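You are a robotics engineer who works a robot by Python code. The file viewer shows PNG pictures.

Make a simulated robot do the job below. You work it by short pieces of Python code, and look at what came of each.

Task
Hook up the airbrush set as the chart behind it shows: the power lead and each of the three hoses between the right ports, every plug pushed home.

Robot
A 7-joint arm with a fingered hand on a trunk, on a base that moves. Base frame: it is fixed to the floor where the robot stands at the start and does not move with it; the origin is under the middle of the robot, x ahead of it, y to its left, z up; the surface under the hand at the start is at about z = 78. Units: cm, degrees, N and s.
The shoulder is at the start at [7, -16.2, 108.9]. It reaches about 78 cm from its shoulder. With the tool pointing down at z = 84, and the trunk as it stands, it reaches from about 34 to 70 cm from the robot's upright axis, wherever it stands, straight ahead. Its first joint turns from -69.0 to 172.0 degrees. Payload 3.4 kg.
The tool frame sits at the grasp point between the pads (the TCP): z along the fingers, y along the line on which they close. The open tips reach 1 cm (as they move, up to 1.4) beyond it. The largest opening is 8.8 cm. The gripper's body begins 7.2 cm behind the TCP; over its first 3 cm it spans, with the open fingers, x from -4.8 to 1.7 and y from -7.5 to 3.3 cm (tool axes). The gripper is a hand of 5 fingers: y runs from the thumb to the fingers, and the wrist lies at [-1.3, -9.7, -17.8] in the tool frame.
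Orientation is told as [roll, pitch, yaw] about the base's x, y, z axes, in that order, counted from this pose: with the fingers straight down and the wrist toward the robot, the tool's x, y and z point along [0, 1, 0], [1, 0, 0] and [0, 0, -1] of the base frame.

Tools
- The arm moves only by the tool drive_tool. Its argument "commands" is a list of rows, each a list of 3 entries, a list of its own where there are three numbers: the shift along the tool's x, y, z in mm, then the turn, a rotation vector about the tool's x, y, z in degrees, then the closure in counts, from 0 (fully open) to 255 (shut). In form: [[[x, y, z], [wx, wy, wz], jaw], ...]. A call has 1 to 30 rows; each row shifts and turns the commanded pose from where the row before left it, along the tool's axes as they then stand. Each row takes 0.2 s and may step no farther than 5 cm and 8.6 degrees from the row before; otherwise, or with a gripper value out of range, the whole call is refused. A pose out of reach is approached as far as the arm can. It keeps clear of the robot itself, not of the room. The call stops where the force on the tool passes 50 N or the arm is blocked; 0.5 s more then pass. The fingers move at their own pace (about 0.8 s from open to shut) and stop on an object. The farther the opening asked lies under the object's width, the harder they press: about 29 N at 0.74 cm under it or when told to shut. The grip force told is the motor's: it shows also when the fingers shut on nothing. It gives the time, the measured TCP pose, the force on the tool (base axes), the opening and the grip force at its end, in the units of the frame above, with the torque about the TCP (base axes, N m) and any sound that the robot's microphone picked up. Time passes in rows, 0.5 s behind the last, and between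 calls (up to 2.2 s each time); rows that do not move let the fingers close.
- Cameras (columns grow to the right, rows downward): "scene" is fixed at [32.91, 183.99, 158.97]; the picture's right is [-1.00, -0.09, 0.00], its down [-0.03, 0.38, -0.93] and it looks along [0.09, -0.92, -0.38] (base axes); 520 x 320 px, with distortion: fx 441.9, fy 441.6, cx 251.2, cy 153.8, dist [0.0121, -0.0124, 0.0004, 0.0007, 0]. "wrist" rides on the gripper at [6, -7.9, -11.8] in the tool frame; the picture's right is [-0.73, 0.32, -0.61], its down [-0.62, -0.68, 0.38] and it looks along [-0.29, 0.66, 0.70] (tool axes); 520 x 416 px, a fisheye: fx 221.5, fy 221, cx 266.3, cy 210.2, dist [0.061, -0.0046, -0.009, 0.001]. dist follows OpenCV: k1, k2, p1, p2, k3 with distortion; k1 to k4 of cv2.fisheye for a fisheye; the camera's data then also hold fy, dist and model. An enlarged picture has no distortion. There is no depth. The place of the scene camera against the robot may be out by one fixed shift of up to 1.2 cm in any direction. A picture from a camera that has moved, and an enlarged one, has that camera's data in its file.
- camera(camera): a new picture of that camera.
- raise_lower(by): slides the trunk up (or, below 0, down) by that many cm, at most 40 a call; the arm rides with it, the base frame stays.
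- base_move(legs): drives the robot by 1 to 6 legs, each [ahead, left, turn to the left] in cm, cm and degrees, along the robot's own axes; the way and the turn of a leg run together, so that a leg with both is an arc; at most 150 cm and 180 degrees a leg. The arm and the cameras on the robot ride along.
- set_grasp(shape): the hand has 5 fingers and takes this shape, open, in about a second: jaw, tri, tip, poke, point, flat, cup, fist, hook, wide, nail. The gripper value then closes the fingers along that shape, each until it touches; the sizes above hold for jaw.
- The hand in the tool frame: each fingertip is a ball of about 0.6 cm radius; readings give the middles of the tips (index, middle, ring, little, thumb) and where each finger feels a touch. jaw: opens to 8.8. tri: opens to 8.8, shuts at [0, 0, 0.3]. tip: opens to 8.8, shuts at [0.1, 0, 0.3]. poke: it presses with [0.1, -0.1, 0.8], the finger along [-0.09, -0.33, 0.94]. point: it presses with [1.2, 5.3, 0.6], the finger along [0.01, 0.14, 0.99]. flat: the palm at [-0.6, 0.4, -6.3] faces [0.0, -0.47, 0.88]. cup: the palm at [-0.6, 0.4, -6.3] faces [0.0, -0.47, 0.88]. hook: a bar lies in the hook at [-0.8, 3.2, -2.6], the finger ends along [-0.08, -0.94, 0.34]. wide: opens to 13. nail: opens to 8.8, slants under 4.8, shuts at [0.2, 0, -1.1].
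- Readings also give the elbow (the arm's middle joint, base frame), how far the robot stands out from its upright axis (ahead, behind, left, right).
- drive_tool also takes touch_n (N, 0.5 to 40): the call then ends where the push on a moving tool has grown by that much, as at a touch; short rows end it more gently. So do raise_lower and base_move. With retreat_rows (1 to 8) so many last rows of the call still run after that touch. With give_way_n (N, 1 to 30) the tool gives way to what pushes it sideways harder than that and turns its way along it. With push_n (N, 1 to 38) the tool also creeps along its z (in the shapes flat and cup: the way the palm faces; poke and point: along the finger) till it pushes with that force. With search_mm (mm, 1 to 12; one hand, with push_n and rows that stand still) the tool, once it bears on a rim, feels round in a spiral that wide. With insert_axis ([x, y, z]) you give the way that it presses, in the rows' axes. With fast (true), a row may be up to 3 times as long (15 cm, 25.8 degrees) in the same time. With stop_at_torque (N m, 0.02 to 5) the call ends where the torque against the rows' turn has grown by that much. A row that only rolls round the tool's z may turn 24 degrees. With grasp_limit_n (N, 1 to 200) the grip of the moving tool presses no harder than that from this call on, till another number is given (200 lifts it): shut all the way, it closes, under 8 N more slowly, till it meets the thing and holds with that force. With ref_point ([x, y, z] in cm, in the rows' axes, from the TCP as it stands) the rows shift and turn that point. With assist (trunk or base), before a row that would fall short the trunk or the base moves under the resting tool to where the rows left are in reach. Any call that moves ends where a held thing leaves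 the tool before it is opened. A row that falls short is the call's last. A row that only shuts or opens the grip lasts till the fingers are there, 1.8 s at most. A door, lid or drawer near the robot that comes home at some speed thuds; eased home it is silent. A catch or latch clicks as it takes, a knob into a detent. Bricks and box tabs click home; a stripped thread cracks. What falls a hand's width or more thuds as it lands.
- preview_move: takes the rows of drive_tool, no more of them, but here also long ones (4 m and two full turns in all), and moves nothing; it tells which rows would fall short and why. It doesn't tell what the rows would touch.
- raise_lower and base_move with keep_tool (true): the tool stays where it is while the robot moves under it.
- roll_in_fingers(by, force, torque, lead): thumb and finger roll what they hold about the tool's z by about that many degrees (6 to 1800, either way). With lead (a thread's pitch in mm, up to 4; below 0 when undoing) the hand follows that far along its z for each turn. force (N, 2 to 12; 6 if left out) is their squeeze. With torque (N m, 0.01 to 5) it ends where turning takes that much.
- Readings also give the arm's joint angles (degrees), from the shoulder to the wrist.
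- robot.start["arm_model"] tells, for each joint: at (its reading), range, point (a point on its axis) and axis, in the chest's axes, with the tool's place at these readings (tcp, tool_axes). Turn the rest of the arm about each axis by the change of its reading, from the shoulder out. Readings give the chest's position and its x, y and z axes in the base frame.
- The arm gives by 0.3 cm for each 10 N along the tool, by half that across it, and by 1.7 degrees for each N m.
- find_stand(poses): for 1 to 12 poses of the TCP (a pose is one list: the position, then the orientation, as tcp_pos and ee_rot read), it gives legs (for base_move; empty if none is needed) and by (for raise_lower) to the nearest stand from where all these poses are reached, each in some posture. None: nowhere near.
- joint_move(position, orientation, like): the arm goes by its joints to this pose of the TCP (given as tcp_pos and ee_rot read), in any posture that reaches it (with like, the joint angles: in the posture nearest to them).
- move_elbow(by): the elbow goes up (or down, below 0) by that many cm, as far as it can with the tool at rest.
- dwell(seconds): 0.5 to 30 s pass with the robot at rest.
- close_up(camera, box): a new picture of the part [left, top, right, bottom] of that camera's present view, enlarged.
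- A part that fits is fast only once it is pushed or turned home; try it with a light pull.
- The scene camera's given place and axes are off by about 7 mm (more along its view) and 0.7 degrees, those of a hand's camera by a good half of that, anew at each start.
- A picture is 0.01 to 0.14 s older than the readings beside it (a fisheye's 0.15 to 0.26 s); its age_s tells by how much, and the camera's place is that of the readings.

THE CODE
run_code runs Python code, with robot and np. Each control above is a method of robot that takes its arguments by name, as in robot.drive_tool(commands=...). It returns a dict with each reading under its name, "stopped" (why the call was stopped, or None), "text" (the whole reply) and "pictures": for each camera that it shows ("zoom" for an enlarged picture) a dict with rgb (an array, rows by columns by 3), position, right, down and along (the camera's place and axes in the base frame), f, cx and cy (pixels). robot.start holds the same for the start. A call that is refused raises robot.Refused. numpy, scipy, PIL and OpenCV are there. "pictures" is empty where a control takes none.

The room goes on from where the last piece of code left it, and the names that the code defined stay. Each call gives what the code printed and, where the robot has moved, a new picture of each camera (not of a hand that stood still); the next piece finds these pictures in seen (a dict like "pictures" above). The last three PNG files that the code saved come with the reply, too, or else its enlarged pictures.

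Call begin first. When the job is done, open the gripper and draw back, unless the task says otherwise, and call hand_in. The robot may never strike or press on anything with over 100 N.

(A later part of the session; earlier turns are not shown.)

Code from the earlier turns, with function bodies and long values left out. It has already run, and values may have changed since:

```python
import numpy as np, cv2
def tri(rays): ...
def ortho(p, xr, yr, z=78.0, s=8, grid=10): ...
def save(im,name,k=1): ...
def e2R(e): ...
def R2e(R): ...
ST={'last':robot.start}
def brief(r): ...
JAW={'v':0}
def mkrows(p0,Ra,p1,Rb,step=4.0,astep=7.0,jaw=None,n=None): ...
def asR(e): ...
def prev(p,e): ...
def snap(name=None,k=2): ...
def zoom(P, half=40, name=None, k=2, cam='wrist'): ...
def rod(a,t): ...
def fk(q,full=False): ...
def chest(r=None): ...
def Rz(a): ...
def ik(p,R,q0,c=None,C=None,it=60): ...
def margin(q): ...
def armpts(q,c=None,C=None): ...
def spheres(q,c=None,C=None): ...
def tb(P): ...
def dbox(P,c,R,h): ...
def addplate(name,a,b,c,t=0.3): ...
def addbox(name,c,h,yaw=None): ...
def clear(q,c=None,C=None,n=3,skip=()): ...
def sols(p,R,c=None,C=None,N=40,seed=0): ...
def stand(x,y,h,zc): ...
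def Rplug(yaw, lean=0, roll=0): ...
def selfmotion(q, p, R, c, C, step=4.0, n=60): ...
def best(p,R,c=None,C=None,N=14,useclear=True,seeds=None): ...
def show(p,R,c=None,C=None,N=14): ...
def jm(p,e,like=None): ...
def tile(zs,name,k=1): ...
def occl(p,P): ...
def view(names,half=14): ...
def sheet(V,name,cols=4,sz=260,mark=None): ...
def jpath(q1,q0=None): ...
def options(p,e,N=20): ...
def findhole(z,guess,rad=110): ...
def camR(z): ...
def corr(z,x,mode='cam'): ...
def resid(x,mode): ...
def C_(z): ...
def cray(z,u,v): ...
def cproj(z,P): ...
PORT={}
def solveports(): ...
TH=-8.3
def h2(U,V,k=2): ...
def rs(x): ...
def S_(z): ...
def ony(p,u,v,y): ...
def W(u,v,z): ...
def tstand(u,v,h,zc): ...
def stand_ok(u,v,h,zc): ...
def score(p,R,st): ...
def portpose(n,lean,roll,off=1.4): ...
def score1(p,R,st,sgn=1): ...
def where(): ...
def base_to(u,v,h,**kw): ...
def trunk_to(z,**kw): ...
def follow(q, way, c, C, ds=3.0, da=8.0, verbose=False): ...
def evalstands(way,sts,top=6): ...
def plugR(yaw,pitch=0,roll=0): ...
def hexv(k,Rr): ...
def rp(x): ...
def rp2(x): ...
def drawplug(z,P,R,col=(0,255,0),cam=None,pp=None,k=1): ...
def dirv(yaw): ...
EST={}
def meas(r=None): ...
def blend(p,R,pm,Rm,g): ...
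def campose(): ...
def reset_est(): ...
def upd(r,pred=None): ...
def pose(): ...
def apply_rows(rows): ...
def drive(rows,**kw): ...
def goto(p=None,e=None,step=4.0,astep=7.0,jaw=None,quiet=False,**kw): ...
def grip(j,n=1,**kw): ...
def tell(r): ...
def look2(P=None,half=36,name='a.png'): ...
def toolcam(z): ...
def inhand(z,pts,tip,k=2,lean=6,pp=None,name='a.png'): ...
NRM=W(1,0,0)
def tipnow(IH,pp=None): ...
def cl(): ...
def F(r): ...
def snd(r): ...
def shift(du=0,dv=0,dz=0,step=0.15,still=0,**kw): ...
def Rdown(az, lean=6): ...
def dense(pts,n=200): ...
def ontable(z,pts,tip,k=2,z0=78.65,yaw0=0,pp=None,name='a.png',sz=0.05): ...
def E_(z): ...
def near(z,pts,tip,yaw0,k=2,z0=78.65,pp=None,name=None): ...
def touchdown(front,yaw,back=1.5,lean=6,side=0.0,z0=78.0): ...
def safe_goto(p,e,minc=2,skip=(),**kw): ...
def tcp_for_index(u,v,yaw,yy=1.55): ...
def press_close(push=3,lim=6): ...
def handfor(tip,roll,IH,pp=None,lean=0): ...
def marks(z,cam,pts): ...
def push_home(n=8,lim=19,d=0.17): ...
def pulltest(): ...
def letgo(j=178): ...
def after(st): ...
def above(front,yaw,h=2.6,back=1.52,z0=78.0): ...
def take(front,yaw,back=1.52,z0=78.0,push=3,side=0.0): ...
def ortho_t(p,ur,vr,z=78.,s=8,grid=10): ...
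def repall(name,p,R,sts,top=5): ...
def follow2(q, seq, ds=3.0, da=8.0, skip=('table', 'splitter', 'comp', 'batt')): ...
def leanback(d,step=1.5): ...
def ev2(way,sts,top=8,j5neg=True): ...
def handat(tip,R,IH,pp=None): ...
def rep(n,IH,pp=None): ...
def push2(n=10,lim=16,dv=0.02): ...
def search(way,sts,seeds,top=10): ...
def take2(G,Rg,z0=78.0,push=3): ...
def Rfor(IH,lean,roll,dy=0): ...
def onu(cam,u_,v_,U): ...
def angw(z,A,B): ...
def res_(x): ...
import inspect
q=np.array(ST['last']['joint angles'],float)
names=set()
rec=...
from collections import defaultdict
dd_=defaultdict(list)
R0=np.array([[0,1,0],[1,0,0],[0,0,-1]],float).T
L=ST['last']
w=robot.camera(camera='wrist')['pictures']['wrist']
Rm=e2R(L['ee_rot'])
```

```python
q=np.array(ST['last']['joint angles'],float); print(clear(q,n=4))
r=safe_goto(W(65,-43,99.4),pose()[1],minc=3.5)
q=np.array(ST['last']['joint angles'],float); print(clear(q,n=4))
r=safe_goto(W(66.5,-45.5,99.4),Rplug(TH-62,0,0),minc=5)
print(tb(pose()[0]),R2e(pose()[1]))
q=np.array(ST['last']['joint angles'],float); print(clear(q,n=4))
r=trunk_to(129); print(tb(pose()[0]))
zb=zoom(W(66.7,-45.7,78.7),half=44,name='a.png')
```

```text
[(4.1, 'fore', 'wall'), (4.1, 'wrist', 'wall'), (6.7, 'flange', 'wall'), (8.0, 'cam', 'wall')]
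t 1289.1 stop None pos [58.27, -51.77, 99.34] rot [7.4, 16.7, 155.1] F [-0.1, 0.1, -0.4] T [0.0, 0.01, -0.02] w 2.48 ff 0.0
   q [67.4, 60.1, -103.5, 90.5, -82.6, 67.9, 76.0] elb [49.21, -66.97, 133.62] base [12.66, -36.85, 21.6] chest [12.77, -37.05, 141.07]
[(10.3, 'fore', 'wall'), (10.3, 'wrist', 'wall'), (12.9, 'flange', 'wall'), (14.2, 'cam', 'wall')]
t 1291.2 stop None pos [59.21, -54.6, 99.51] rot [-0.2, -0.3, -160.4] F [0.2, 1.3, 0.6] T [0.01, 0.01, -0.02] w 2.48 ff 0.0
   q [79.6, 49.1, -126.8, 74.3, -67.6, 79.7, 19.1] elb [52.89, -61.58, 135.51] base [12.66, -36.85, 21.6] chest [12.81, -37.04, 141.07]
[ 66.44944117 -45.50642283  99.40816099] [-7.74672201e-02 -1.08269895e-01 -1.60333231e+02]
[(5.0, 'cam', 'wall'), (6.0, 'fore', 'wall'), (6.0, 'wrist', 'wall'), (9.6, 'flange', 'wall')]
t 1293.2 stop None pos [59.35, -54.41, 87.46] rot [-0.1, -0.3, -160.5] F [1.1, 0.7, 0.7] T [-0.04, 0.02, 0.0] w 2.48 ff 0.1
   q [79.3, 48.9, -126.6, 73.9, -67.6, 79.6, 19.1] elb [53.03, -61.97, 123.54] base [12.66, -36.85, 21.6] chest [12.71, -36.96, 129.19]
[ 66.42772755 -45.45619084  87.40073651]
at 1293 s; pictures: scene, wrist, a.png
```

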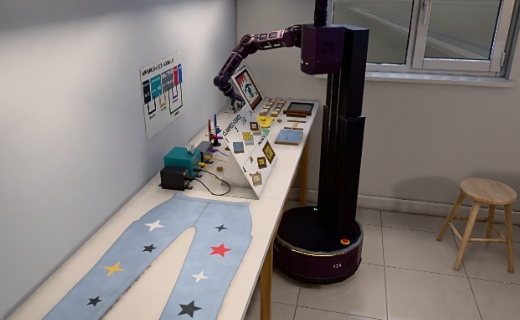

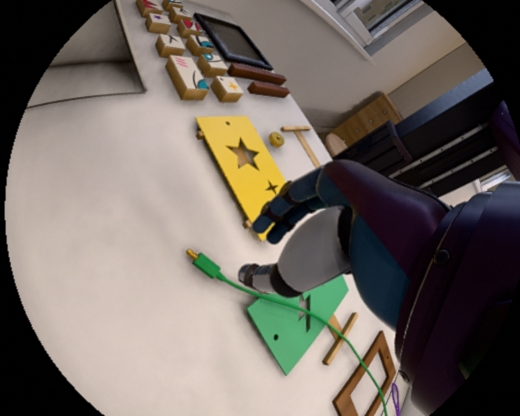

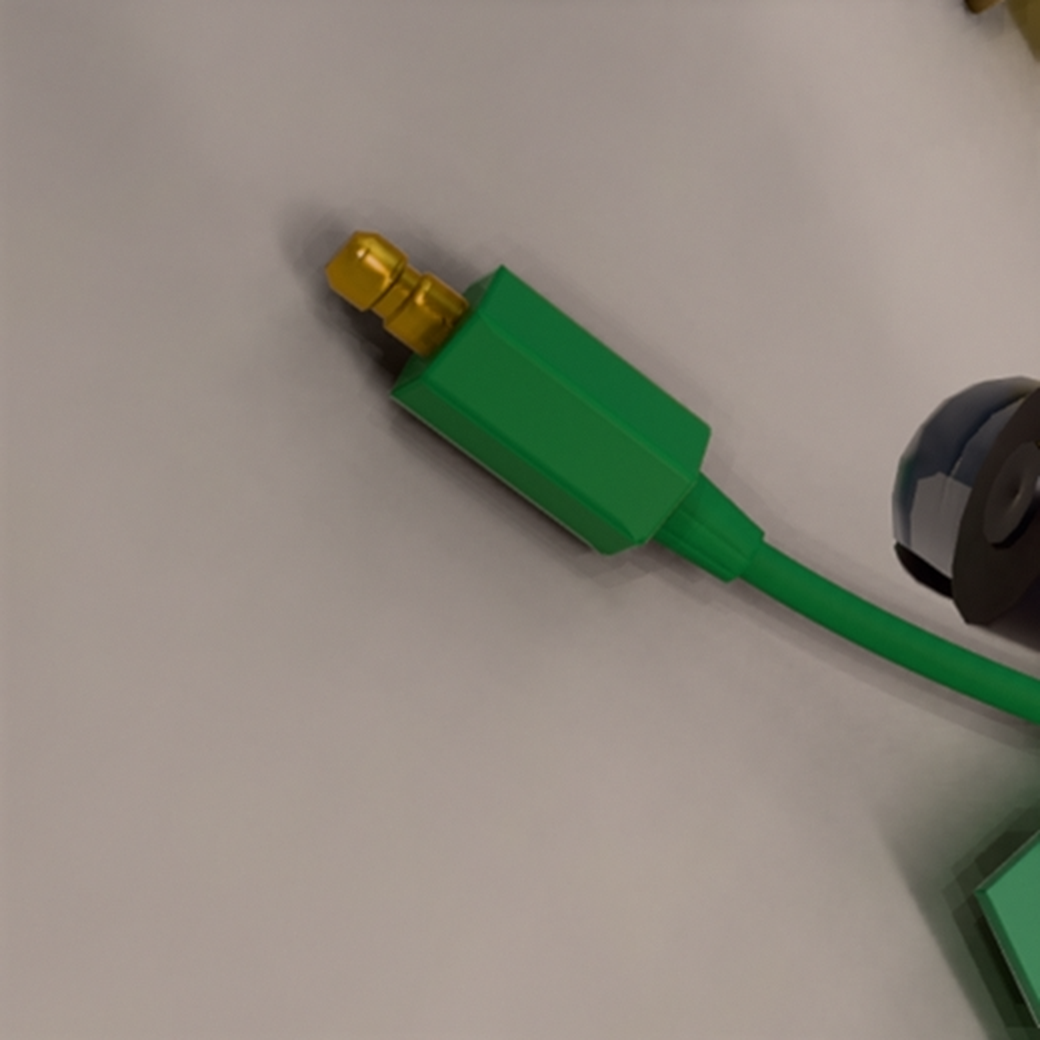

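```python
front,yaw2=near(zb,[(0,0,(391,396)),(1,0,(430,364)),(2,0,(478,306)),(3,0,(503,265)),(0,1,(604,555)),(1,1,(643,543)),(2,1,(697,482)),(3,1,(711,430))],(340,250),TH-62,z0=78.72,name='a.png')
qq=np.array(ST['last']['joint angles'],float); pA,RA=pose(); stA=where()
G=front-1.58*dirv(yaw2); print(tb(G),yaw2-TH)
Rg=Rplug(yaw2+3,0,0)
for st in [(19,-48,40),(19,-42,40),(21,-48,40),(21,-55,50),(21,-42,30),(19,-55,40),(21,-48,55)]:
    print(st,stand_ok(*st,129))
    seq=[(pA,RA,stA),(pA,RA,st+(129,)),(np.r_[G[:2],79.0],Rg,st+(129,))]
    follow2(qq,seq,skip=('table',))
```

```text
front [ 59.61 -56.25  78.73] table [ 67.11 -47.06  78.73] in tool [1.75 0.11 8.67] yaw,pitch,roll [-74.6  -0.8 -25.8] res [ 0.1 -0.2 -1.9  2.8  1.4 -0.2  0.3 -0.   0.2  1.7 -0.4 -0.4 -0.5 -2.5
 -0.4 -0.1  1.  -1.1  0.1 -0.3 -0.6]
[ 66.47348341 -45.61249685  78.72969972] -66.28361161717592
(19, -48, 40) True
   0 [  82   44 -131   74  -57   75   28] 5 (5.0, 'cam', 'wall')
   1 [  67   35 -128   53  -53   72   18] 8 (5.0, 'cam', 'wall')
(19, -42, 40) True
   0 [  81   53 -130   80  -63   75   26] 5 (5.0, 'cam', 'wall')
   1 [  66   44 -128   60  -58   69   17] 9 (5.0, 'cam', 'wall')
(21, -48, 40) False
   0 [  83   45 -132   80  -58   72   32] 5 (5.0, 'cam', 'wall')
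   1 [  67   37 -126   61  -58   70   24] 9 (5.0, 'cam', 'wall')
(21, -55, 50) False
   0 [  82   48 -131   77  -54   71   34] 5 (5.0, 'cam', 'wall')
   1 [  65   40 -125   57  -53   69   26] 10 (5.0, 'cam', 'wall')
(21, -42, 30) True
   0 [  83   40 -132   79  -61   74   28] 5 (5.0, 'cam', 'wall')
   1 [  69   32 -130   59  -59   71   20] 8 (5.0, 'cam', 'wall')
(19, -55, 40) True
   0 [  82   31 -134   62  -47   76   26] 5 (5.0, 'cam', 'wall')
   1 [  64   21 -128   35  -48   79   16] 2 (5.0, 'cam', 'wall')
(21, -48, 55) False
   0 [  77   68 -125   88  -65   71   34] 6 (5.0, 'cam', 'wall')
   1 [  60   57 -120   70  -60   64   25] 13 (5.0, 'cam', 'wall')
at 1293 s; pictures: a.png
```

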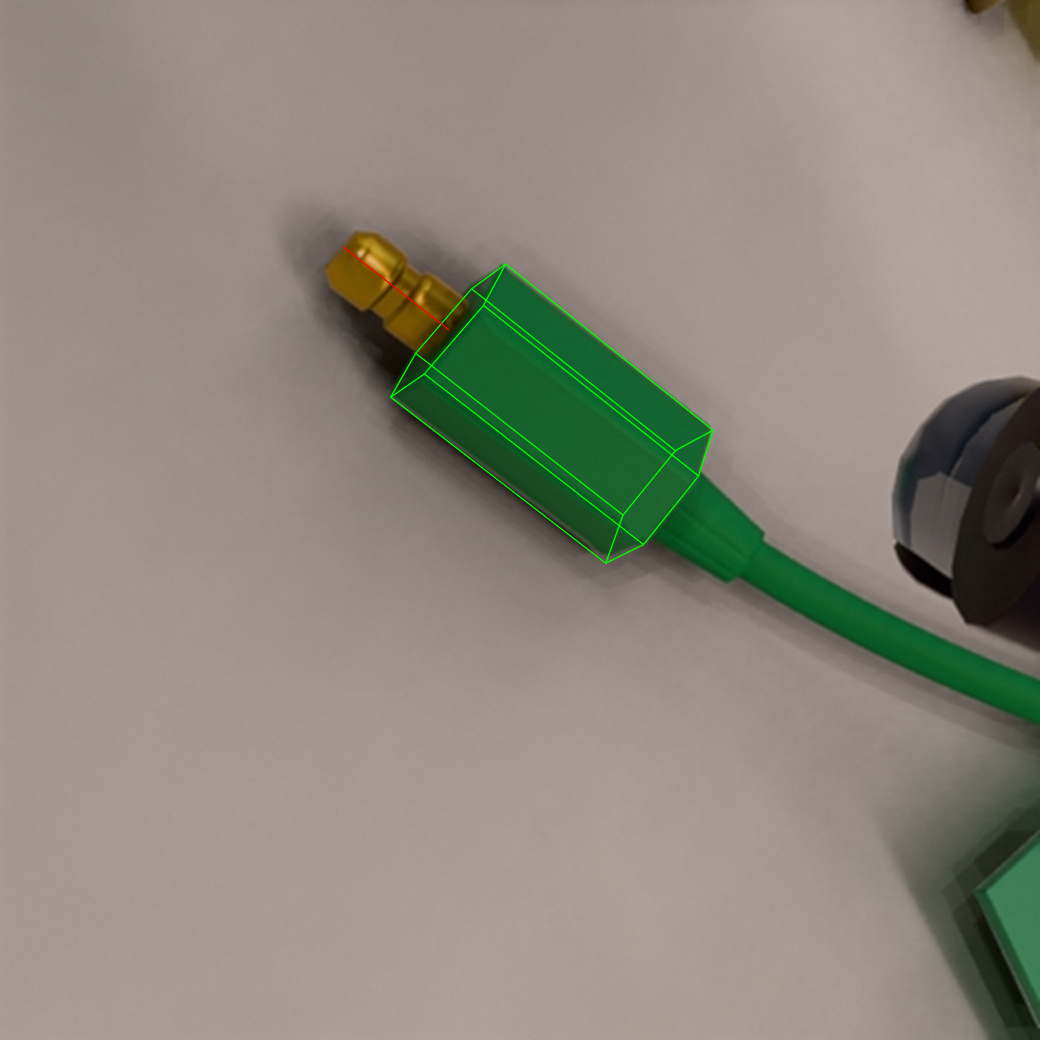

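```python
r=safe_goto(np.r_[G[:2],85.0],Rplug(yaw2+2,0,0),minc=4,skip=('table',))
r=base_to(18.5,-41,42,keep_tool=True)
r=grip(198,2)
r=safe_goto(np.r_[G[:2],81.2],Rplug(yaw2+1,0,0),minc=4,skip=('table',),step=1.0)
tell(r); print(tb(pose()[0]),R2e(pose()[1]))
zb=zoom(front-dirv(yaw2)*0.8,half=44,name='a.png')
```

```text
t 1294.0 stop None pos [59.18, -54.73, 84.92] rot [-0.1, 0.3, -162.6] F [0.0, -0.8, -0.1] T [0.0, -0.02, 0.04] w 2.48 ff 0.0
   q [75.1, 47.3, -125.7, 69.0, -66.5, 77.2, 17.8] elb [53.08, -60.83, 121.59] base [12.66, -36.85, 21.6] chest [12.71, -36.98, 129.19]
t 1298.2 stop None pos [59.17, -54.72, 84.91] rot [-0.1, 0.3, -162.7] F [-0.9, -0.3, -0.1] T [0.02, -0.01, 0.0] w 2.48 ff 0.1
   q [73.9, 56.4, -124.3, 75.7, -65.1, 73.5, 24.7] elb [55.3, -63.07, 122.28] base [12.38, -42.96, 33.7] chest [12.49, -43.15, 128.98]
   stand [ 18.5 -40.7  42.  129. ]
t 1300.3 stop None pos [59.19, -54.66, 81.04] rot [-0.4, -0.1, -163.5] F [0.3, -0.6, 0.2] T [0.04, -0.01, 0.02] w 1.92 ff 0.1
   q [66.8, 51.5, -122.7, 66.1, -62.1, 71.3, 20.2] elb [55.12, -61.03, 119.15] base [12.38, -42.96, 33.6] chest [12.5, -43.13, 128.98]
w 1.92 ff 0.1 F [0.3, -0.6, 0.2] tips [[0.69, 1.58, 0.32], [-0.79, 1.59, 0.29], [-0.03, -1.63, 0.19]] touch None []
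[ 66.44744597 -45.62307625  81.14396342] [-1.14240113e-01 -3.65231179e-02 -1.63565934e+02]
at 1300 s; pictures: scene, wrist, a.png
```

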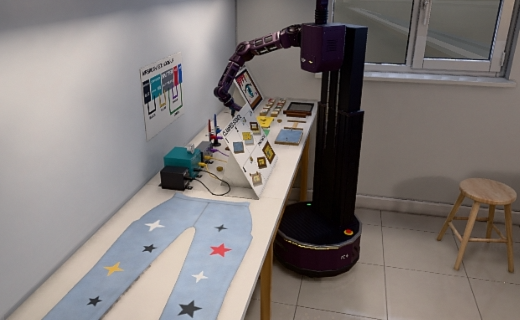

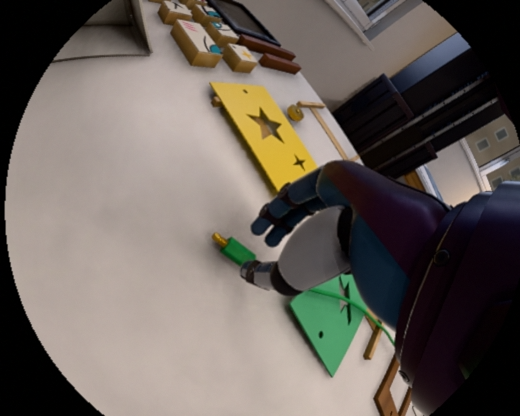

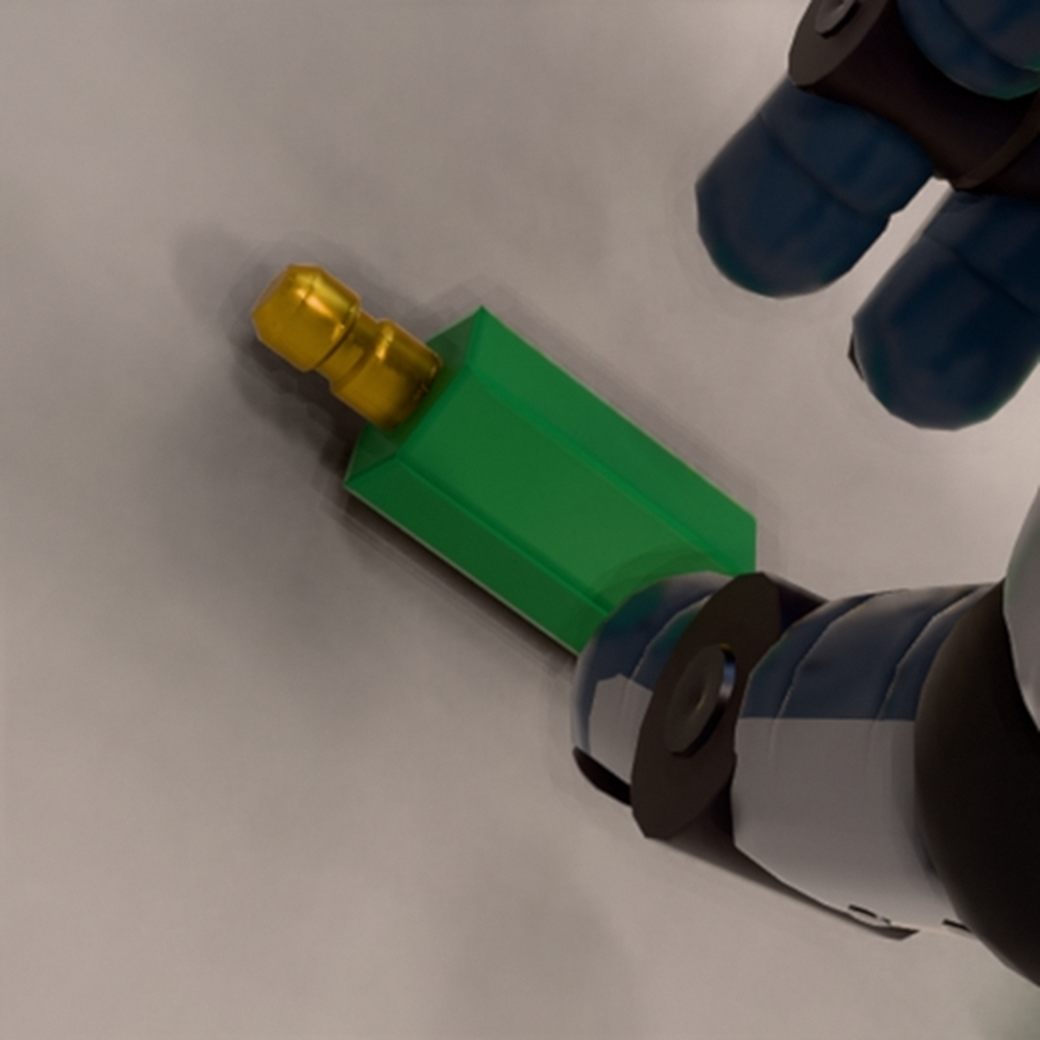

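```python
front,yaw2=near(zb,[(0,0,(344,485)),(1,0,(396,455)),(2,0,(467,366)),(3,0,(483,306)),(3,1,(756,518))],(268,297),yaw2,z0=78.75,name='a.png')
G=front-1.6*dirv(yaw2); print(tb(G),yaw2-TH)
```

```text
front [ 59.76 -56.25  78.67] table [ 67.25 -47.03  78.67] in tool [ 1.62 -0.14  2.47] yaw,pitch,roll [-73.1   0.  -29.1] res [-0.2  1.3  0.4  1.4  0.4 -0.4 -0.7  0.4  0.6 -0.3 -0.3 -2.4 -1.1  0.
 -0.7]
[ 66.57040854 -45.58192719  78.67458387] -64.83730400967052
at 1300 s; pictures: a.png
```

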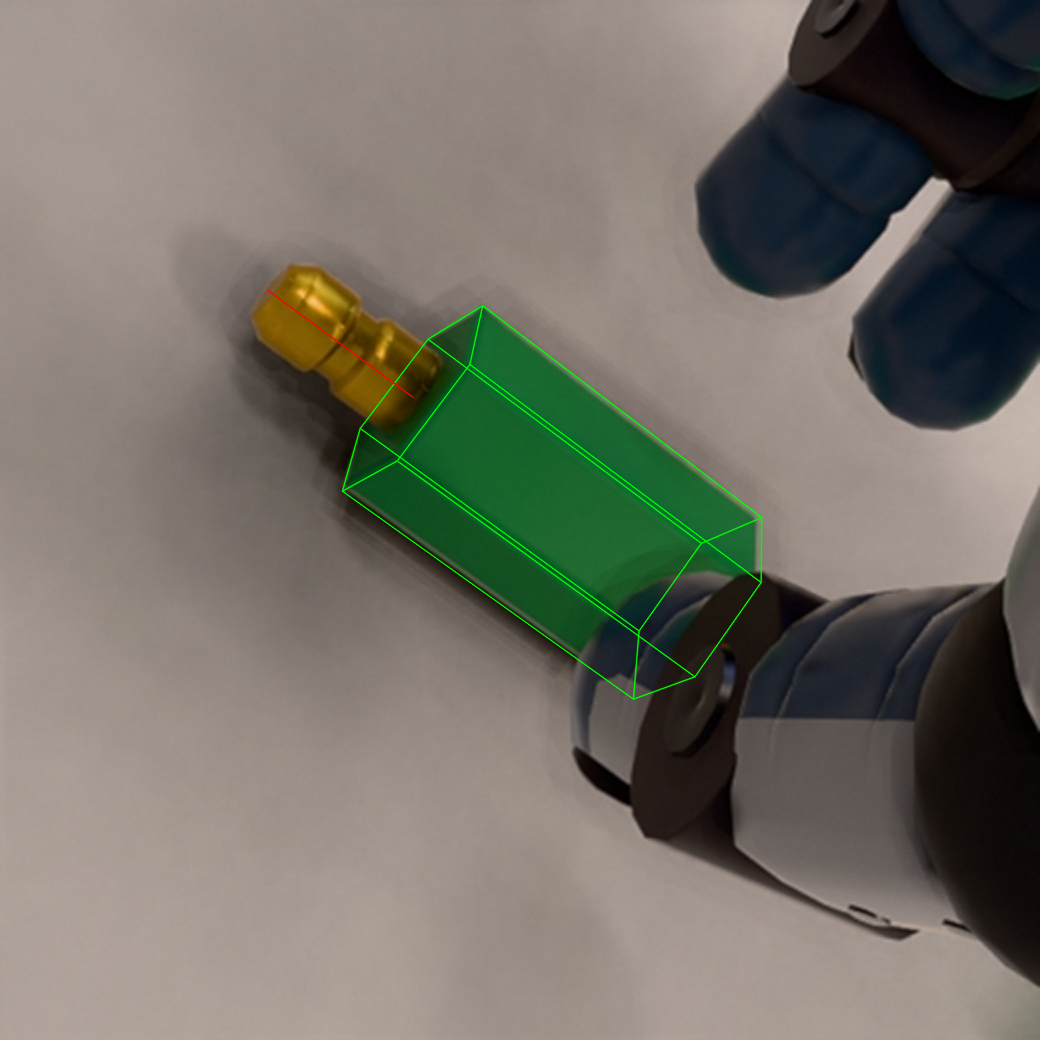

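```python
Rg=Rplug(yaw2,0,0)
r=goto(np.r_[G[:2],80.2],Rg,step=0.5,touch_n=3)
r=goto(np.r_[G[:2],78.7],Rg,step=0.3,touch_n=3)
r=drive([[[0,0,0],[0,0,0],JAW['v']]]*6,push_n=8); print(tb(pose()[0])); tell(r)
r=press_close(8,14)
r=drive([[[0,0,0],[0,0,0],255]]*3,push_n=8); tell(r)
r=shift(0,0,0.9,step=0.3,still=2); tell(r)
a=zoom(pose()[0]+pose()[1]@[1.0,0,0.4],half=36,name='a.png')
```

```text
t 1301.2 stop None pos [59.45, -54.74, 80.15] rot [0.2, -0.1, -163.1] F [0.3, 1.1, -0.7] T [0.0, 0.0, 0.0] w 1.92 ff 0.1
   q [65.2, 49.7, -122.5, 63.0, -61.8, 71.3, 18.9] elb [55.29, -60.21, 118.79] base [12.38, -42.96, 33.7] chest [12.5, -43.11, 128.98]
t 1302.9 stop stopped in row 5: the force on the tool changed by as much as was asked; the commanded pose now lies on the row's line, as far along as the tool got pos [59.5, -54.79, 79.13] rot [0.2, -0.1, -163.1] F [0.4, 0.7, -0.3] T [0.02, 0.0, 0.02] w 2.04 ff 0.0
   q [63.0, 47.9, -121.8, 59.5, -61.1, 71.0, 17.3] elb [55.01, -59.56, 117.55] base [12.38, -42.96, 33.7] chest [12.48, -43.13, 128.98]
[ 66.66201541 -45.642731    79.08256796]
w 1.8 ff 0.1 F [0.7, 1.0, 9.7] tips [[0.81, 1.61, 0.4], [-0.75, 1.62, 0.29], [-0.05, -1.63, 0.3]] touch [[0.76, 1.69, 1.01], None, None, None, [0.36, -1.93, 1.02]] []
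None [ 66.8  -45.57  79.06]
w 0.81 ff 13.9 F [2.7, 1.0, 5.3] tips [[0.76, 1.03, 0.27], [-0.69, 1.08, 0.26], [0.02, -1.28, 0.28]] touch [[0.7, 0.6, 0.3], [-0.7, 0.74, 0.3], None, None, [0.17, -0.98, 0.44]] []
w 0.8 ff 13.9 F [2.2, 0.9, 9.9] tips [[0.69, 0.91, 0.25], [-0.8, 0.99, 0.22], [0.02, -1.28, 0.28]] touch [[0.7, 0.6, 0.21], [-0.84, 0.61, 0.11], None, None, [0.12, -1.09, 0.73]] []
stop: None | tcp [ 66.63 -45.54  79.73] F [ 0.1 -0.7  0.2] w 0.8 ff 13.7 []
w 0.8 ff 13.7 F [0.0, -0.7, 0.2] tips [[0.73, 0.94, 0.35], [-0.8, 0.99, 0.22], [0.02, -1.28, 0.28]] touch [[0.72, 0.63, 0.24], [-0.91, 0.76, 0.06], None, None, [0.01, -0.85, 0.43]] []
at 1308 s; pictures: scene, wrist, a.png
```

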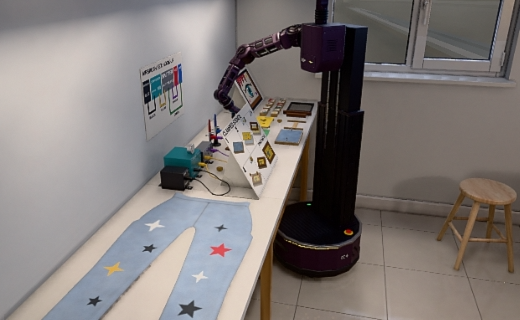

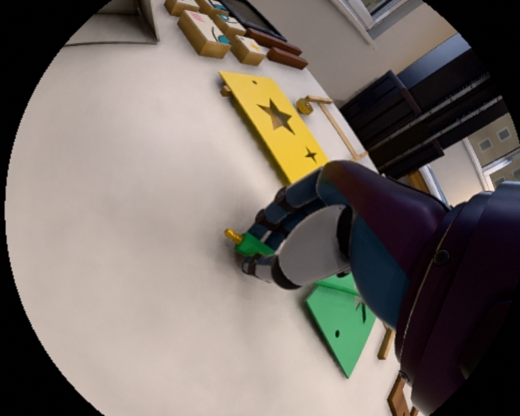

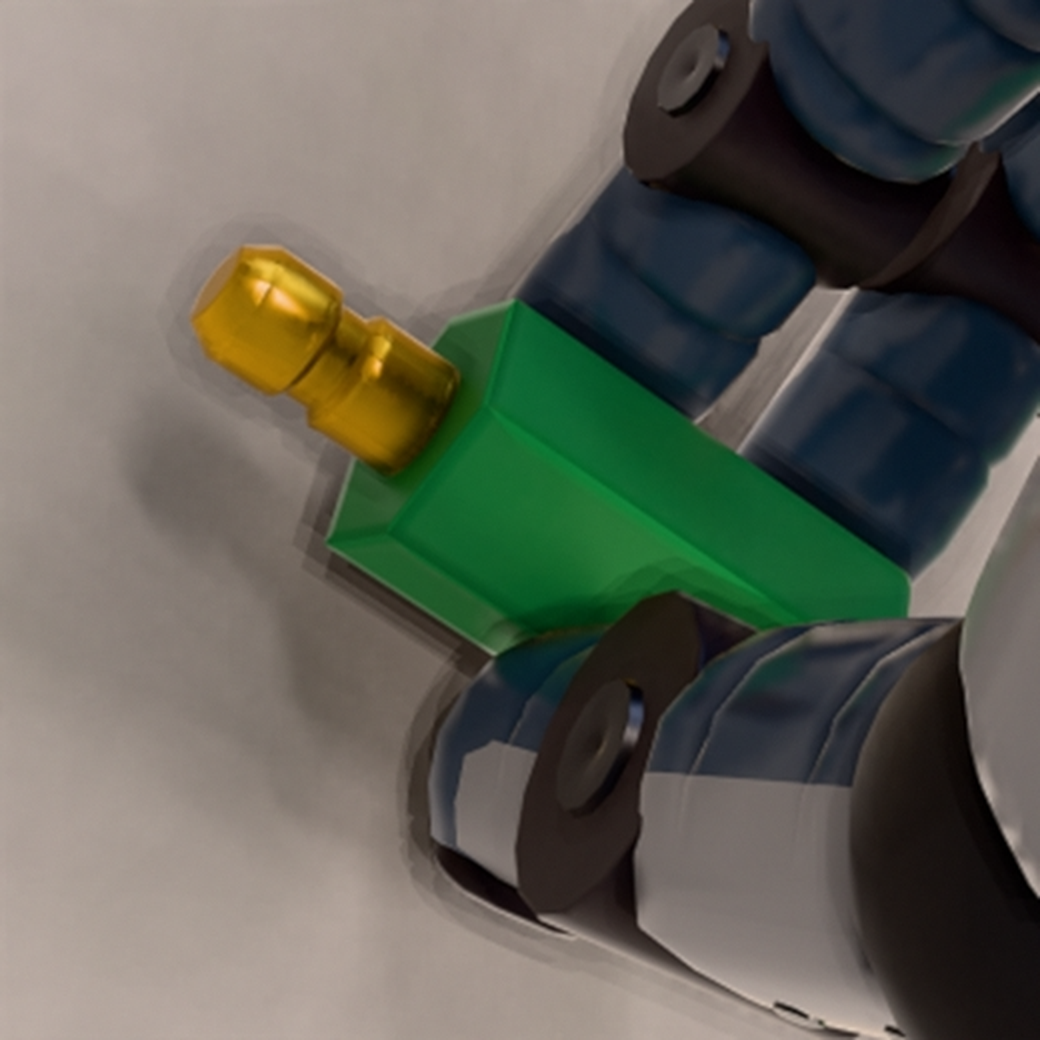

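```python
IH=inhand(a,[(0,0,(326,543)),(1,0,(389,533)),(2,0,(489,405)),(3,0,(516,299)),(3,1,(910,580))],(213,283),lean=0)
Rh=Rfor(IH,0,12); Ph=handat(PORT['fine']+NRM*1.0*(1 if NRM[0]<0 else -1),Rh,IH); print(NRM,tb(Ph))
qq=np.array(ST['last']['joint angles'],float); pA,RA=pose(); stA=where()
for stF in [(8,2,55,130),(8,6,55,130),(6,4,60,130),(8,6,65,130),(10,4,50,130)]:
    print(stF,stand_ok(*stF))
    top=stF[:3]+(144,)
    seq=[(pA,RA,stA),(W(64,-42,86),RA,stA),(W(62,-38,98),Rplug(TH-55,0,3),stA[:3]+(141,)),
     (W(61,-30,101),Rplug(TH-30,0,8),(16,-32,42,144)),
     (W(61,-14,102),Rplug(TH-8,0,12),(10,-14,48,144)),
     (W(62,7.9,99),Rh,top),(Ph,Rh,stF)]
    follow2(qq,seq,skip=('table','splitter'))
```

```text
front [ 1.46 -0.43  0.32] yaw,pitch,roll [  2.8  -1.5 -43.2] sd [0.03 0.04 0.07 0.47 0.71 0.96] res [ 0.4  0.4 -0.2 -0.3 -0.6  0.1  0.1  0.7 -0.5 -0.7  0.8 -0.4 -2.6 -0.4
  0.4 -0.2]
plug axis [ 1.    -0.    -0.015]
[ 0.98952579 -0.1443562   0.        ] [63.27501434  7.48419812 83.0854683 ]
(8, 2, 55, 130) True
   0 [  78   54 -127   82  -64   71   32] 10 (5.8, 'cam', 'wall')
   1 [  80   48 -128   88  -70   69   36] 10 (8.0, 'cam', 'wall')
   2 [  81   50 -129   95  -86   70   26] 11 (10.3, 'cam', 'wall')
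   3 [  83   64 -130   96  -99   70    3] 10 (10.9, 'flange', 'sign')
   4 [  75   60 -125   83  -95   66   -4] 10 (5.5, 'fing', 'sign')
   5 [  70   59 -121   76  -95   65   -9] 15 (3.7, 'palm', 'fin1')
(8, 6, 55, 130) True
   0 [  78   54 -127   82  -64   71   32] 10 (5.8, 'cam', 'wall')
   1 [  80   48 -128   88  -70   69   36] 10 (8.0, 'cam', 'wall')
   2 [  81   50 -129   95  -86   70   26] 11 (10.3, 'cam', 'wall')
   3 [  83   64 -130   96  -99   70    3] 10 (10.9, 'flange', 'sign')
   4 [  73   67 -123   87  -99   66   -5] 11 (5.5, 'fing', 'sign')
   5 [  67   65 -119   80  -98   64   -9] 15 (3.7, 'palm', 'fin1')
(6, 4, 60, 130) True
   0 [  78   54 -127   82  -64   71   32] 10 (5.8, 'cam', 'wall')
   1 [  80   48 -128   88  -70   69   36] 10 (8.0, 'cam', 'wall')
   2 [  81   50 -129   95  -86   70   26] 11 (10.3, 'cam', 'wall')
   3 [  83   64 -130   96  -99   70    3] 10 (10.9, 'flange', 'sign')
   4 [  69   70 -119   81  -97   65   -9] 11 (5.5, 'fing', 'sign')
   5 [  66   67 -119   74  -94   62  -14] 16 (3.7, 'palm', 'fin1')
(8, 6, 65, 130) True
   0 [  78   54 -127   82  -64   71   32] 10 (5.8, 'cam', 'wall')
   1 [  80   48 -128   88  -70   69   36] 10 (8.0, 'cam', 'wall')
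   2 [  81   50 -129   95  -86   70   26] 11 (10.3, 'cam', 'wall')
   3 [  83   64 -130   96  -99   70    3] 10 (10.9, 'flange', 'sign')
   4 [  59   80 -111   89 -101   63   -6] 11 (5.5, 'fing', 'sign')
   5 [  56   77 -111   83  -99   60   -9] 18 (3.7, 'palm', 'fin1')
(10, 4, 50, 130) True
   0 [  78   54 -127   82  -64   71   32] 10 (5.8, 'cam', 'wall')
   1 [  80   48 -128   88  -70   69   36] 10 (8.0, 'cam', 'wall')
   2 [  81   50 -129   95  -86   70   26] 11 (10.3, 'cam', 'wall')
   3 [  83   64 -130   96  -99   70    3] 10 (10.9, 'flange', 'sign')
   4 [  76   57 -126   87  -99   67   -1] 10 (5.5, 'fing', 'sign')
   5 [  73   55 -125   81  -97   65   -4] 14 (3.7, 'palm', 'fin1')
at 1308 s; pictures: a.png
```

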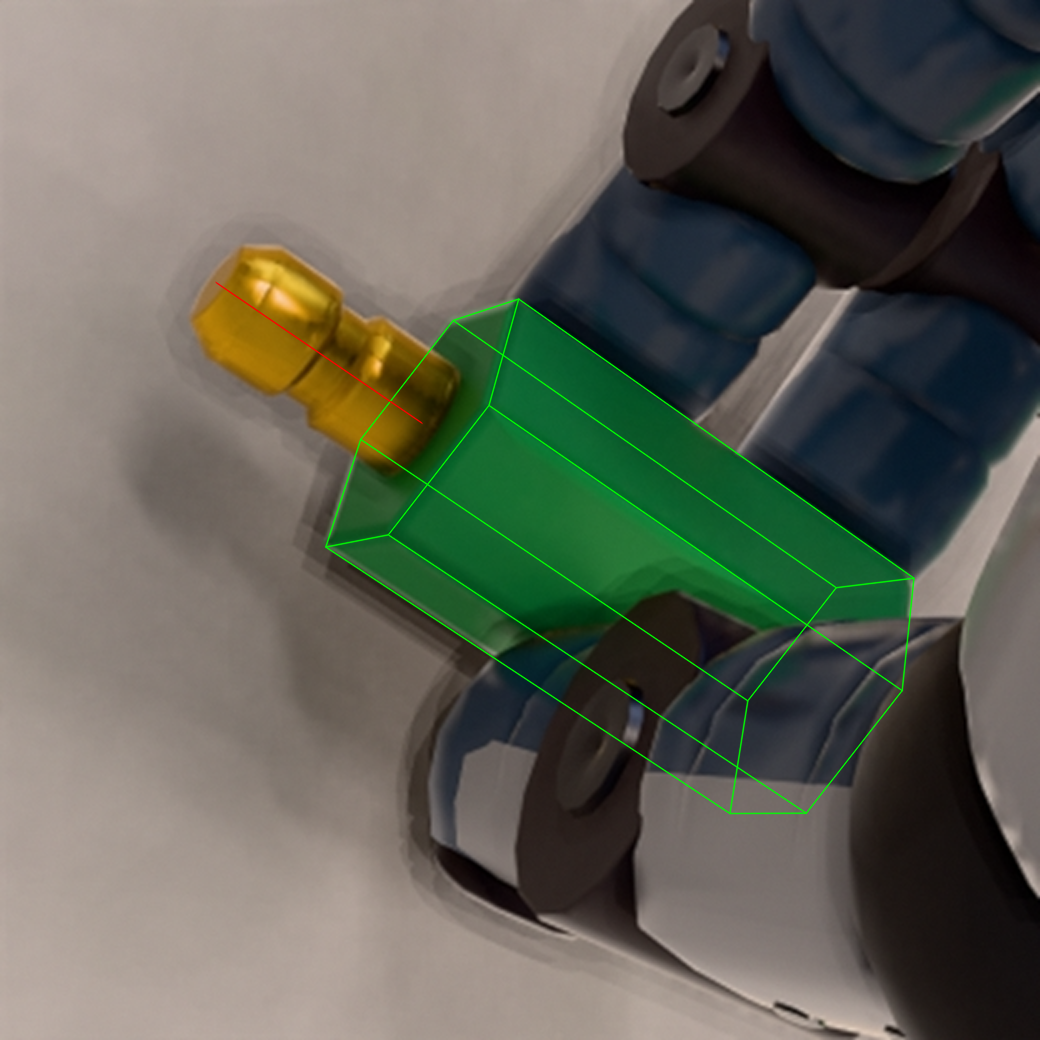

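```python
r=grip(255,3,grasp_limit_n=19); tell(r)
r=shift(-0.3,0.5,0.8,step=0.3,still=3); tell(r)
a=zoom(pose()[0]+pose()[1]@[1.0,0,0.4],half=36,name='a.png')
```

```text
w 0.72 ff 19.0 F [-0.1, 0.0, -0.1] tips [[0.61, 0.98, 0.34], [-0.85, 0.98, 0.22], [-0.03, -1.07, 0.2]] touch [[0.57, 0.72, 0.16], [-0.93, 0.7, 0.12], None, None, [0.06, -0.79, 0.41]] []
stop: None | tcp [ 66.32 -45.09  80.46] F [ 1.  -0.5  0.2] w 0.7 ff 18.5 []
w 0.7 ff 18.5 F [0.9, -0.6, 0.2] tips [[0.61, 0.98, 0.34], [-0.8, 1.01, 0.16], [-0.03, -1.07, 0.2]] touch [[0.65, 0.68, 0.24], [-0.7, 0.71, 0.06], None, None, [0.02, -0.76, 0.39]] []
at 1310 s; pictures: scene, wrist, a.png
```

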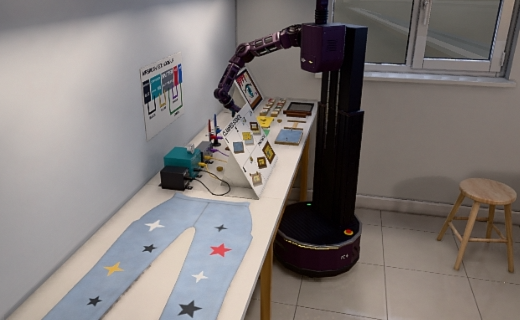

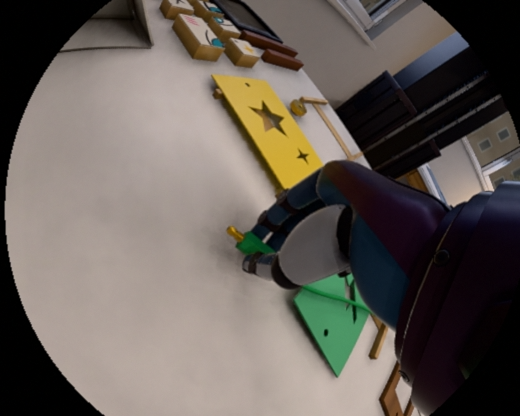

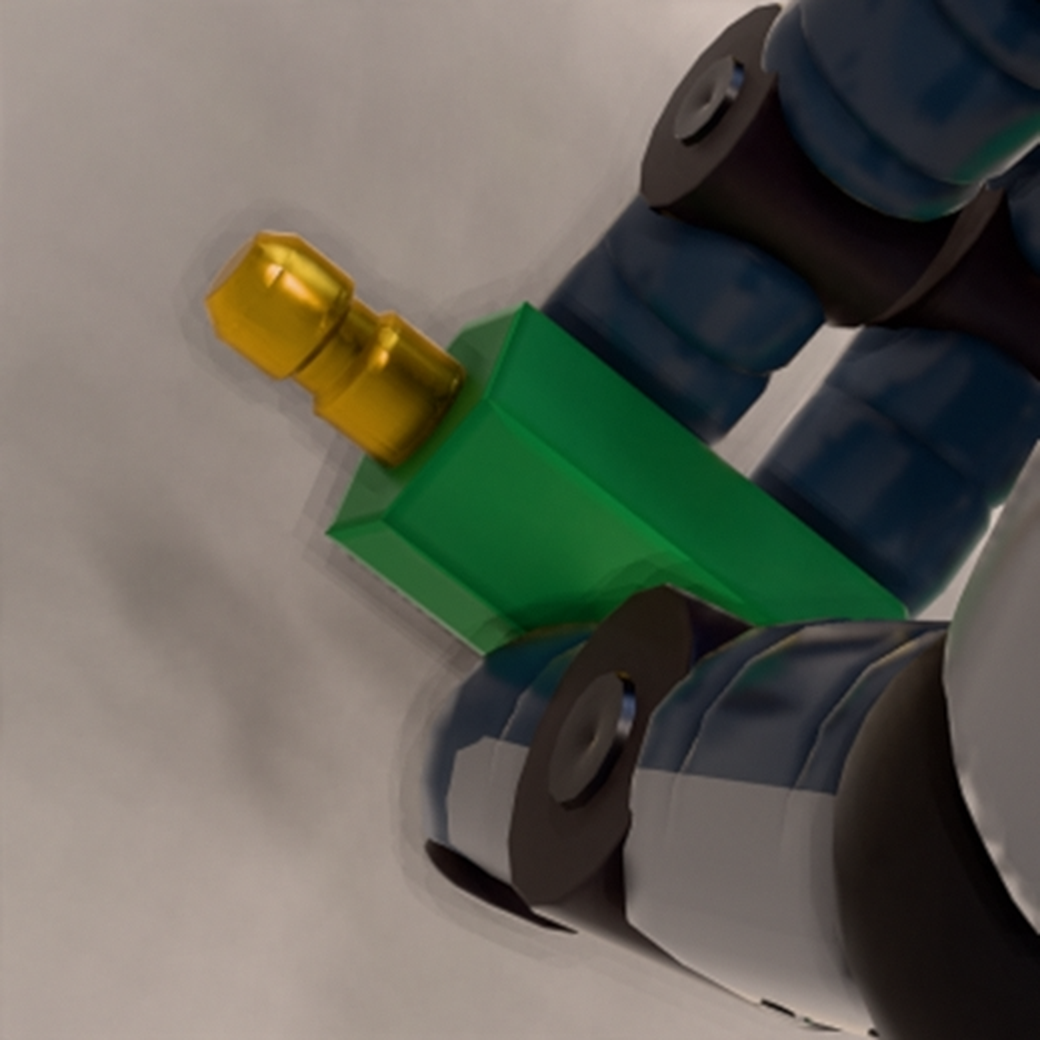

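```python
r=grip(255,1,grasp_limit_n=15)
r=safe_goto(W(64,-42,86),pose()[1],minc=3,skip=('table',),step=1.0)
r=trunk_to(141); tell(r)
r=safe_goto(W(62,-38,99),Rplug(TH-55,0,3),minc=4,step=1.0,astep=3); tell(r)
w=snap('a.png')
```

```text
t 1312.9 stop None pos [57.22, -50.79, 86.26] rot [0.2, 0.1, -163.1] F [0.5, 0.2, -0.2] T [0.01, -0.01, 0.0] w 0.67 ff 15.0
   q [75.5, 54.7, -122.6, 82.5, -66.4, 73.5, 34.0] elb [55.89, -62.29, 122.82] base [12.38, -42.96, 33.7] chest [12.55, -43.24, 129.15]
t 1315.0 stop None pos [57.3, -50.71, 97.89] rot [0.2, 0.0, -163.1] F [-0.7, 0.4, -0.3] T [0.01, 0.01, 0.01] w 0.67 ff 15.1
   q [75.6, 54.4, -123.2, 82.1, -65.9, 73.2, 33.7] elb [56.28, -62.1, 134.62] base [12.38, -42.96, 33.7] chest [12.4, -43.31, 141.03]
w 0.67 ff 15.1 F [-0.7, 0.4, -0.3] tips [[0.76, 1.03, 0.44], [-0.66, 1.04, 0.31], [-0.02, -1.06, 0.28]] touch [[0.75, 0.56, 0.25], [-0.81, 0.66, 0.2], None, None, [-0.07, -0.81, 0.36]] []
t 1316.3 stop None pos [55.94, -46.5, 99.14] rot [0.1, 3.0, -153.3] F [-0.2, -0.7, 0.3] T [-0.01, 0.02, 0.01] w 0.72 ff 15.2
   q [78.6, 50.4, -123.3, 90.2, -72.1, 72.6, 38.6] elb [56.66, -59.45, 135.26] base [12.38, -42.96, 33.6] chest [12.37, -43.27, 141.02]
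w 0.72 ff 15.2 F [-0.2, -0.7, 0.3] tips [[0.69, 0.92, 0.33], [-0.66, 1.04, 0.31], [-0.02, -1.06, 0.28]] touch [[0.64, 0.6, 0.21], [-0.85, 0.73, 0.17], None, None, [0.0, -0.74, 0.36]] []
at 1316 s; pictures: scene, wrist, a.png
```

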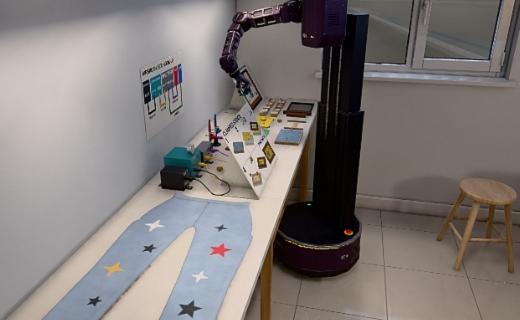

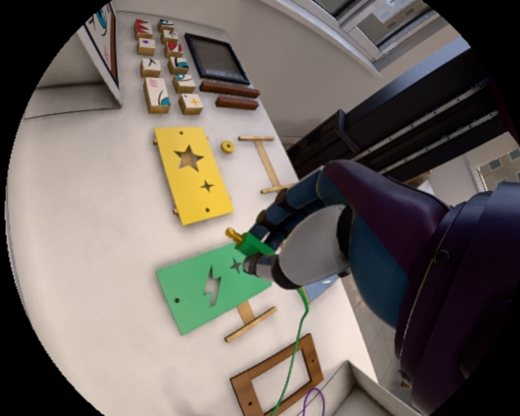

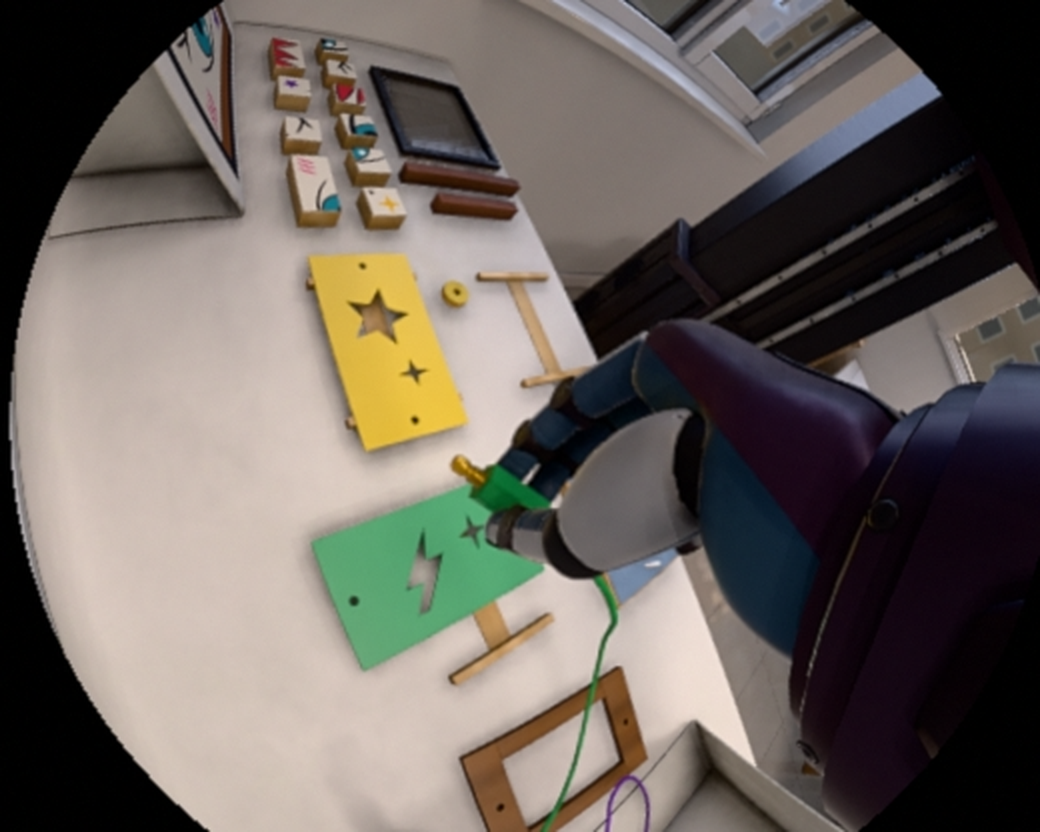

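```python
qq=np.array(ST['last']['joint angles'],float); pA,RA=pose(); stA=where(); print(stA)
for zc,roll in [(102,12),(107,20),(110,25)]:
    print(zc,roll)
    seq=[(pA,RA,stA),(pA+[0,0,3],RA,stA[:3]+(144,)),(W(62,-36,zc),Rplug(TH-30,0,roll),stA[:3]+(144,)),
     (W(62,-36,zc),Rplug(TH-30,0,roll),(10,-38,52,144)),
     (W(62,-36,zc),Rplug(TH-5,0,roll),(10,-38,52,144)),
     (W(62,-14,zc),Rplug(TH-5,0,roll),(10,-16,52,144)),
     (W(62,6,zc),Rplug(TH-5,0,roll),(10,4,52,144)),
     (W(62.5,7.5,97),Rh,(10,4,52,144)),(Ph,Rh,(10,4,52,130))]
    follow2(qq,seq,skip=('table','splitter'))
```

```text
(np.float64(18.451871663675654), np.float64(-40.72289813001088), 41.900000000000006, 141.02)
102 12
   0 [  82   49 -130   90  -68   69   37] 12 (9.9, 'cam', 'wall')
   1 [  84   48 -130  100  -88   67   32] 11 (10.2, 'cam', 'wall')
   2 [  80   66 -125   89  -86   70   13] 11 (11.6, 'cam', 'wall')
   3 [  82   66 -128   95  -99   70    1] 11 (11.9, 'cam', 'wall')
   4 [  82   66 -128   95  -99   70    1] 11 (11.5, 'flange', 'sign')
   5 [  82   66 -128   95  -99   70    1] 11 (6.2, 'fing', 'sign')
   6 [  72   58 -124   84  -99   64   -2] 13 (6.0, 'palm', 'sign')
   7 [  72   58 -124   82  -98   64   -4] 17 (3.7, 'palm', 'fin1')
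107 20
   0 [  82   49 -130   90  -68   69   37] 12 (9.9, 'cam', 'wall')
   1 [  90   57 -127  114  -95   69   38] 12 (10.5, 'cam', 'wall')
   2 [  87   77 -122  102  -93   72   17] 9 (12.6, 'cam', 'wall')
   3 [  88   78 -123  105 -102   73   -2] 8 (12.7, 'cam', 'wall')
   4 [  88   78 -123  105 -102   73   -2] 8 (13.4, 'cam', 'wall')
   5 [  88   78 -123  105 -102   73   -2] 8 (8.2, 'fing', 'sign')
   6 [  71   59 -123   84  -99   65   -2] 11 (6.0, 'palm', 'sign')
   7 [  71   59 -123   82  -98   65   -4] 16 (3.7, 'palm', 'fin1')
110 25
   0 [  82   49 -130   90  -68   69   37] 12 (9.9, 'cam', 'wall')
   1 [  94   63 -127  121  -98   70   40] 11 (10.6, 'cam', 'wall')
   2 [  92   83 -121  108  -96   74   18] 7 (13.3, 'cam', 'wall')
   3 [  89   85 -118  110 -102   75   -4] 6 (13.2, 'cam', 'wall')
   4 [  89   85 -118  110 -102   75   -4] 6 (13.5, 'cam', 'wall')
   5 [  89   85 -118  110 -102   75   -4] 6 (10.1, 'fing', 'sign')
   6 [  72   58 -125   84  -99   64   -2] 9 (6.0, 'palm', 'sign')
   7 [  72   58 -124   82  -98   64   -4] 17 (3.7, 'palm', 'fin1')
at 1316 s; pictures: none, as the robot has not moved
```

```python
r=trunk_to(144)
r=safe_goto(W(62,-36,105),Rplug(TH-30,0,17),minc=5,step=1.0,astep=3); tell(r)
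r=base_to(10,-38,52,keep_tool=True); tell(r)
r=safe_goto(W(62,-34,105),Rplug(TH-5,0,17),minc=5,step=1.0,astep=3); tell(r)
w=snap('a.png')
```

```text
t 1317.3 stop None pos [55.96, -46.59, 102.07] rot [-0.1, 3.0, -153.4] F [-0.1, 0.8, 0.2] T [-0.03, 0.0, -0.03] w 0.72 ff 14.6
   q [79.7, 50.2, -124.6, 90.5, -71.3, 72.1, 38.5] elb [56.79, -59.91, 138.14] base [12.37, -42.96, 33.7] chest [12.58, -43.19, 143.79]
t 1319.6 stop None pos [56.17, -44.45, 104.87] rot [-0.2, 17.1, -128.5] F [0.2, -0.1, -0.1] T [0.02, 0.03, -0.02] w 0.66 ff 15.4
   q [86.7, 53.8, -126.7, 109.3, -92.7, 69.3, 36.7] elb [56.88, -61.18, 140.98] base [12.38, -42.96, 33.7] chest [12.57, -43.18, 143.77]
w 0.66 ff 15.4 F [0.2, -0.1, -0.1] tips [[0.75, 0.88, 0.35], [-0.66, 1.04, 0.31], [0.11, -1.07, 0.32]] touch [[0.76, 0.61, 0.29], [-0.8, 0.7, 0.27], None, None, [0.15, -0.79, 0.35]] []
t 1323.6 stop None pos [56.19, -44.51, 105.04] rot [-0.2, 17.3, -128.5] F [-0.9, -0.5, -0.5] T [0.0, 0.0, 0.0] w 0.73 ff 14.6
   q [89.1, 72.1, -128.7, 98.7, -90.0, 69.6, 17.5] elb [48.96, -58.77, 141.43] base [4.37, -38.88, 43.7] chest [4.62, -39.31, 143.62]
   stand [  9.9 -37.8  52.  143.6]
w 0.73 ff 14.6 F [-0.9, -0.5, -0.5] tips [[0.75, 0.88, 0.35], [-0.67, 0.99, 0.14], [0.11, -1.07, 0.32]] touch [[0.78, 0.6, 0.23], [-0.63, 0.55, 0.25], None, None, [0.15, -0.83, 0.44]] []
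t 1325.7 stop None pos [56.45, -42.41, 105.01] rot [0.0, 16.9, -103.3] F [-0.6, 0.2, 0.1] T [0.01, 0.01, -0.02] w 0.72 ff 14.9
   q [89.1, 68.9, -128.8, 101.0, -98.6, 71.4, 2.1] elb [49.44, -57.04, 141.35] base [4.37, -38.88, 43.7] chest [4.61, -39.31, 143.62]
w 0.72 ff 14.9 F [-0.6, 0.2, 0.1] tips [[0.75, 0.88, 0.35], [-0.67, 0.99, 0.14], [0.11, -1.07, 0.32]] touch [[0.78, 0.59, 0.23], [-0.78, 0.55, 0.21], None, None, [0.17, -0.82, 0.44]] []
at 1326 s; pictures: scene, wrist, a.png
```

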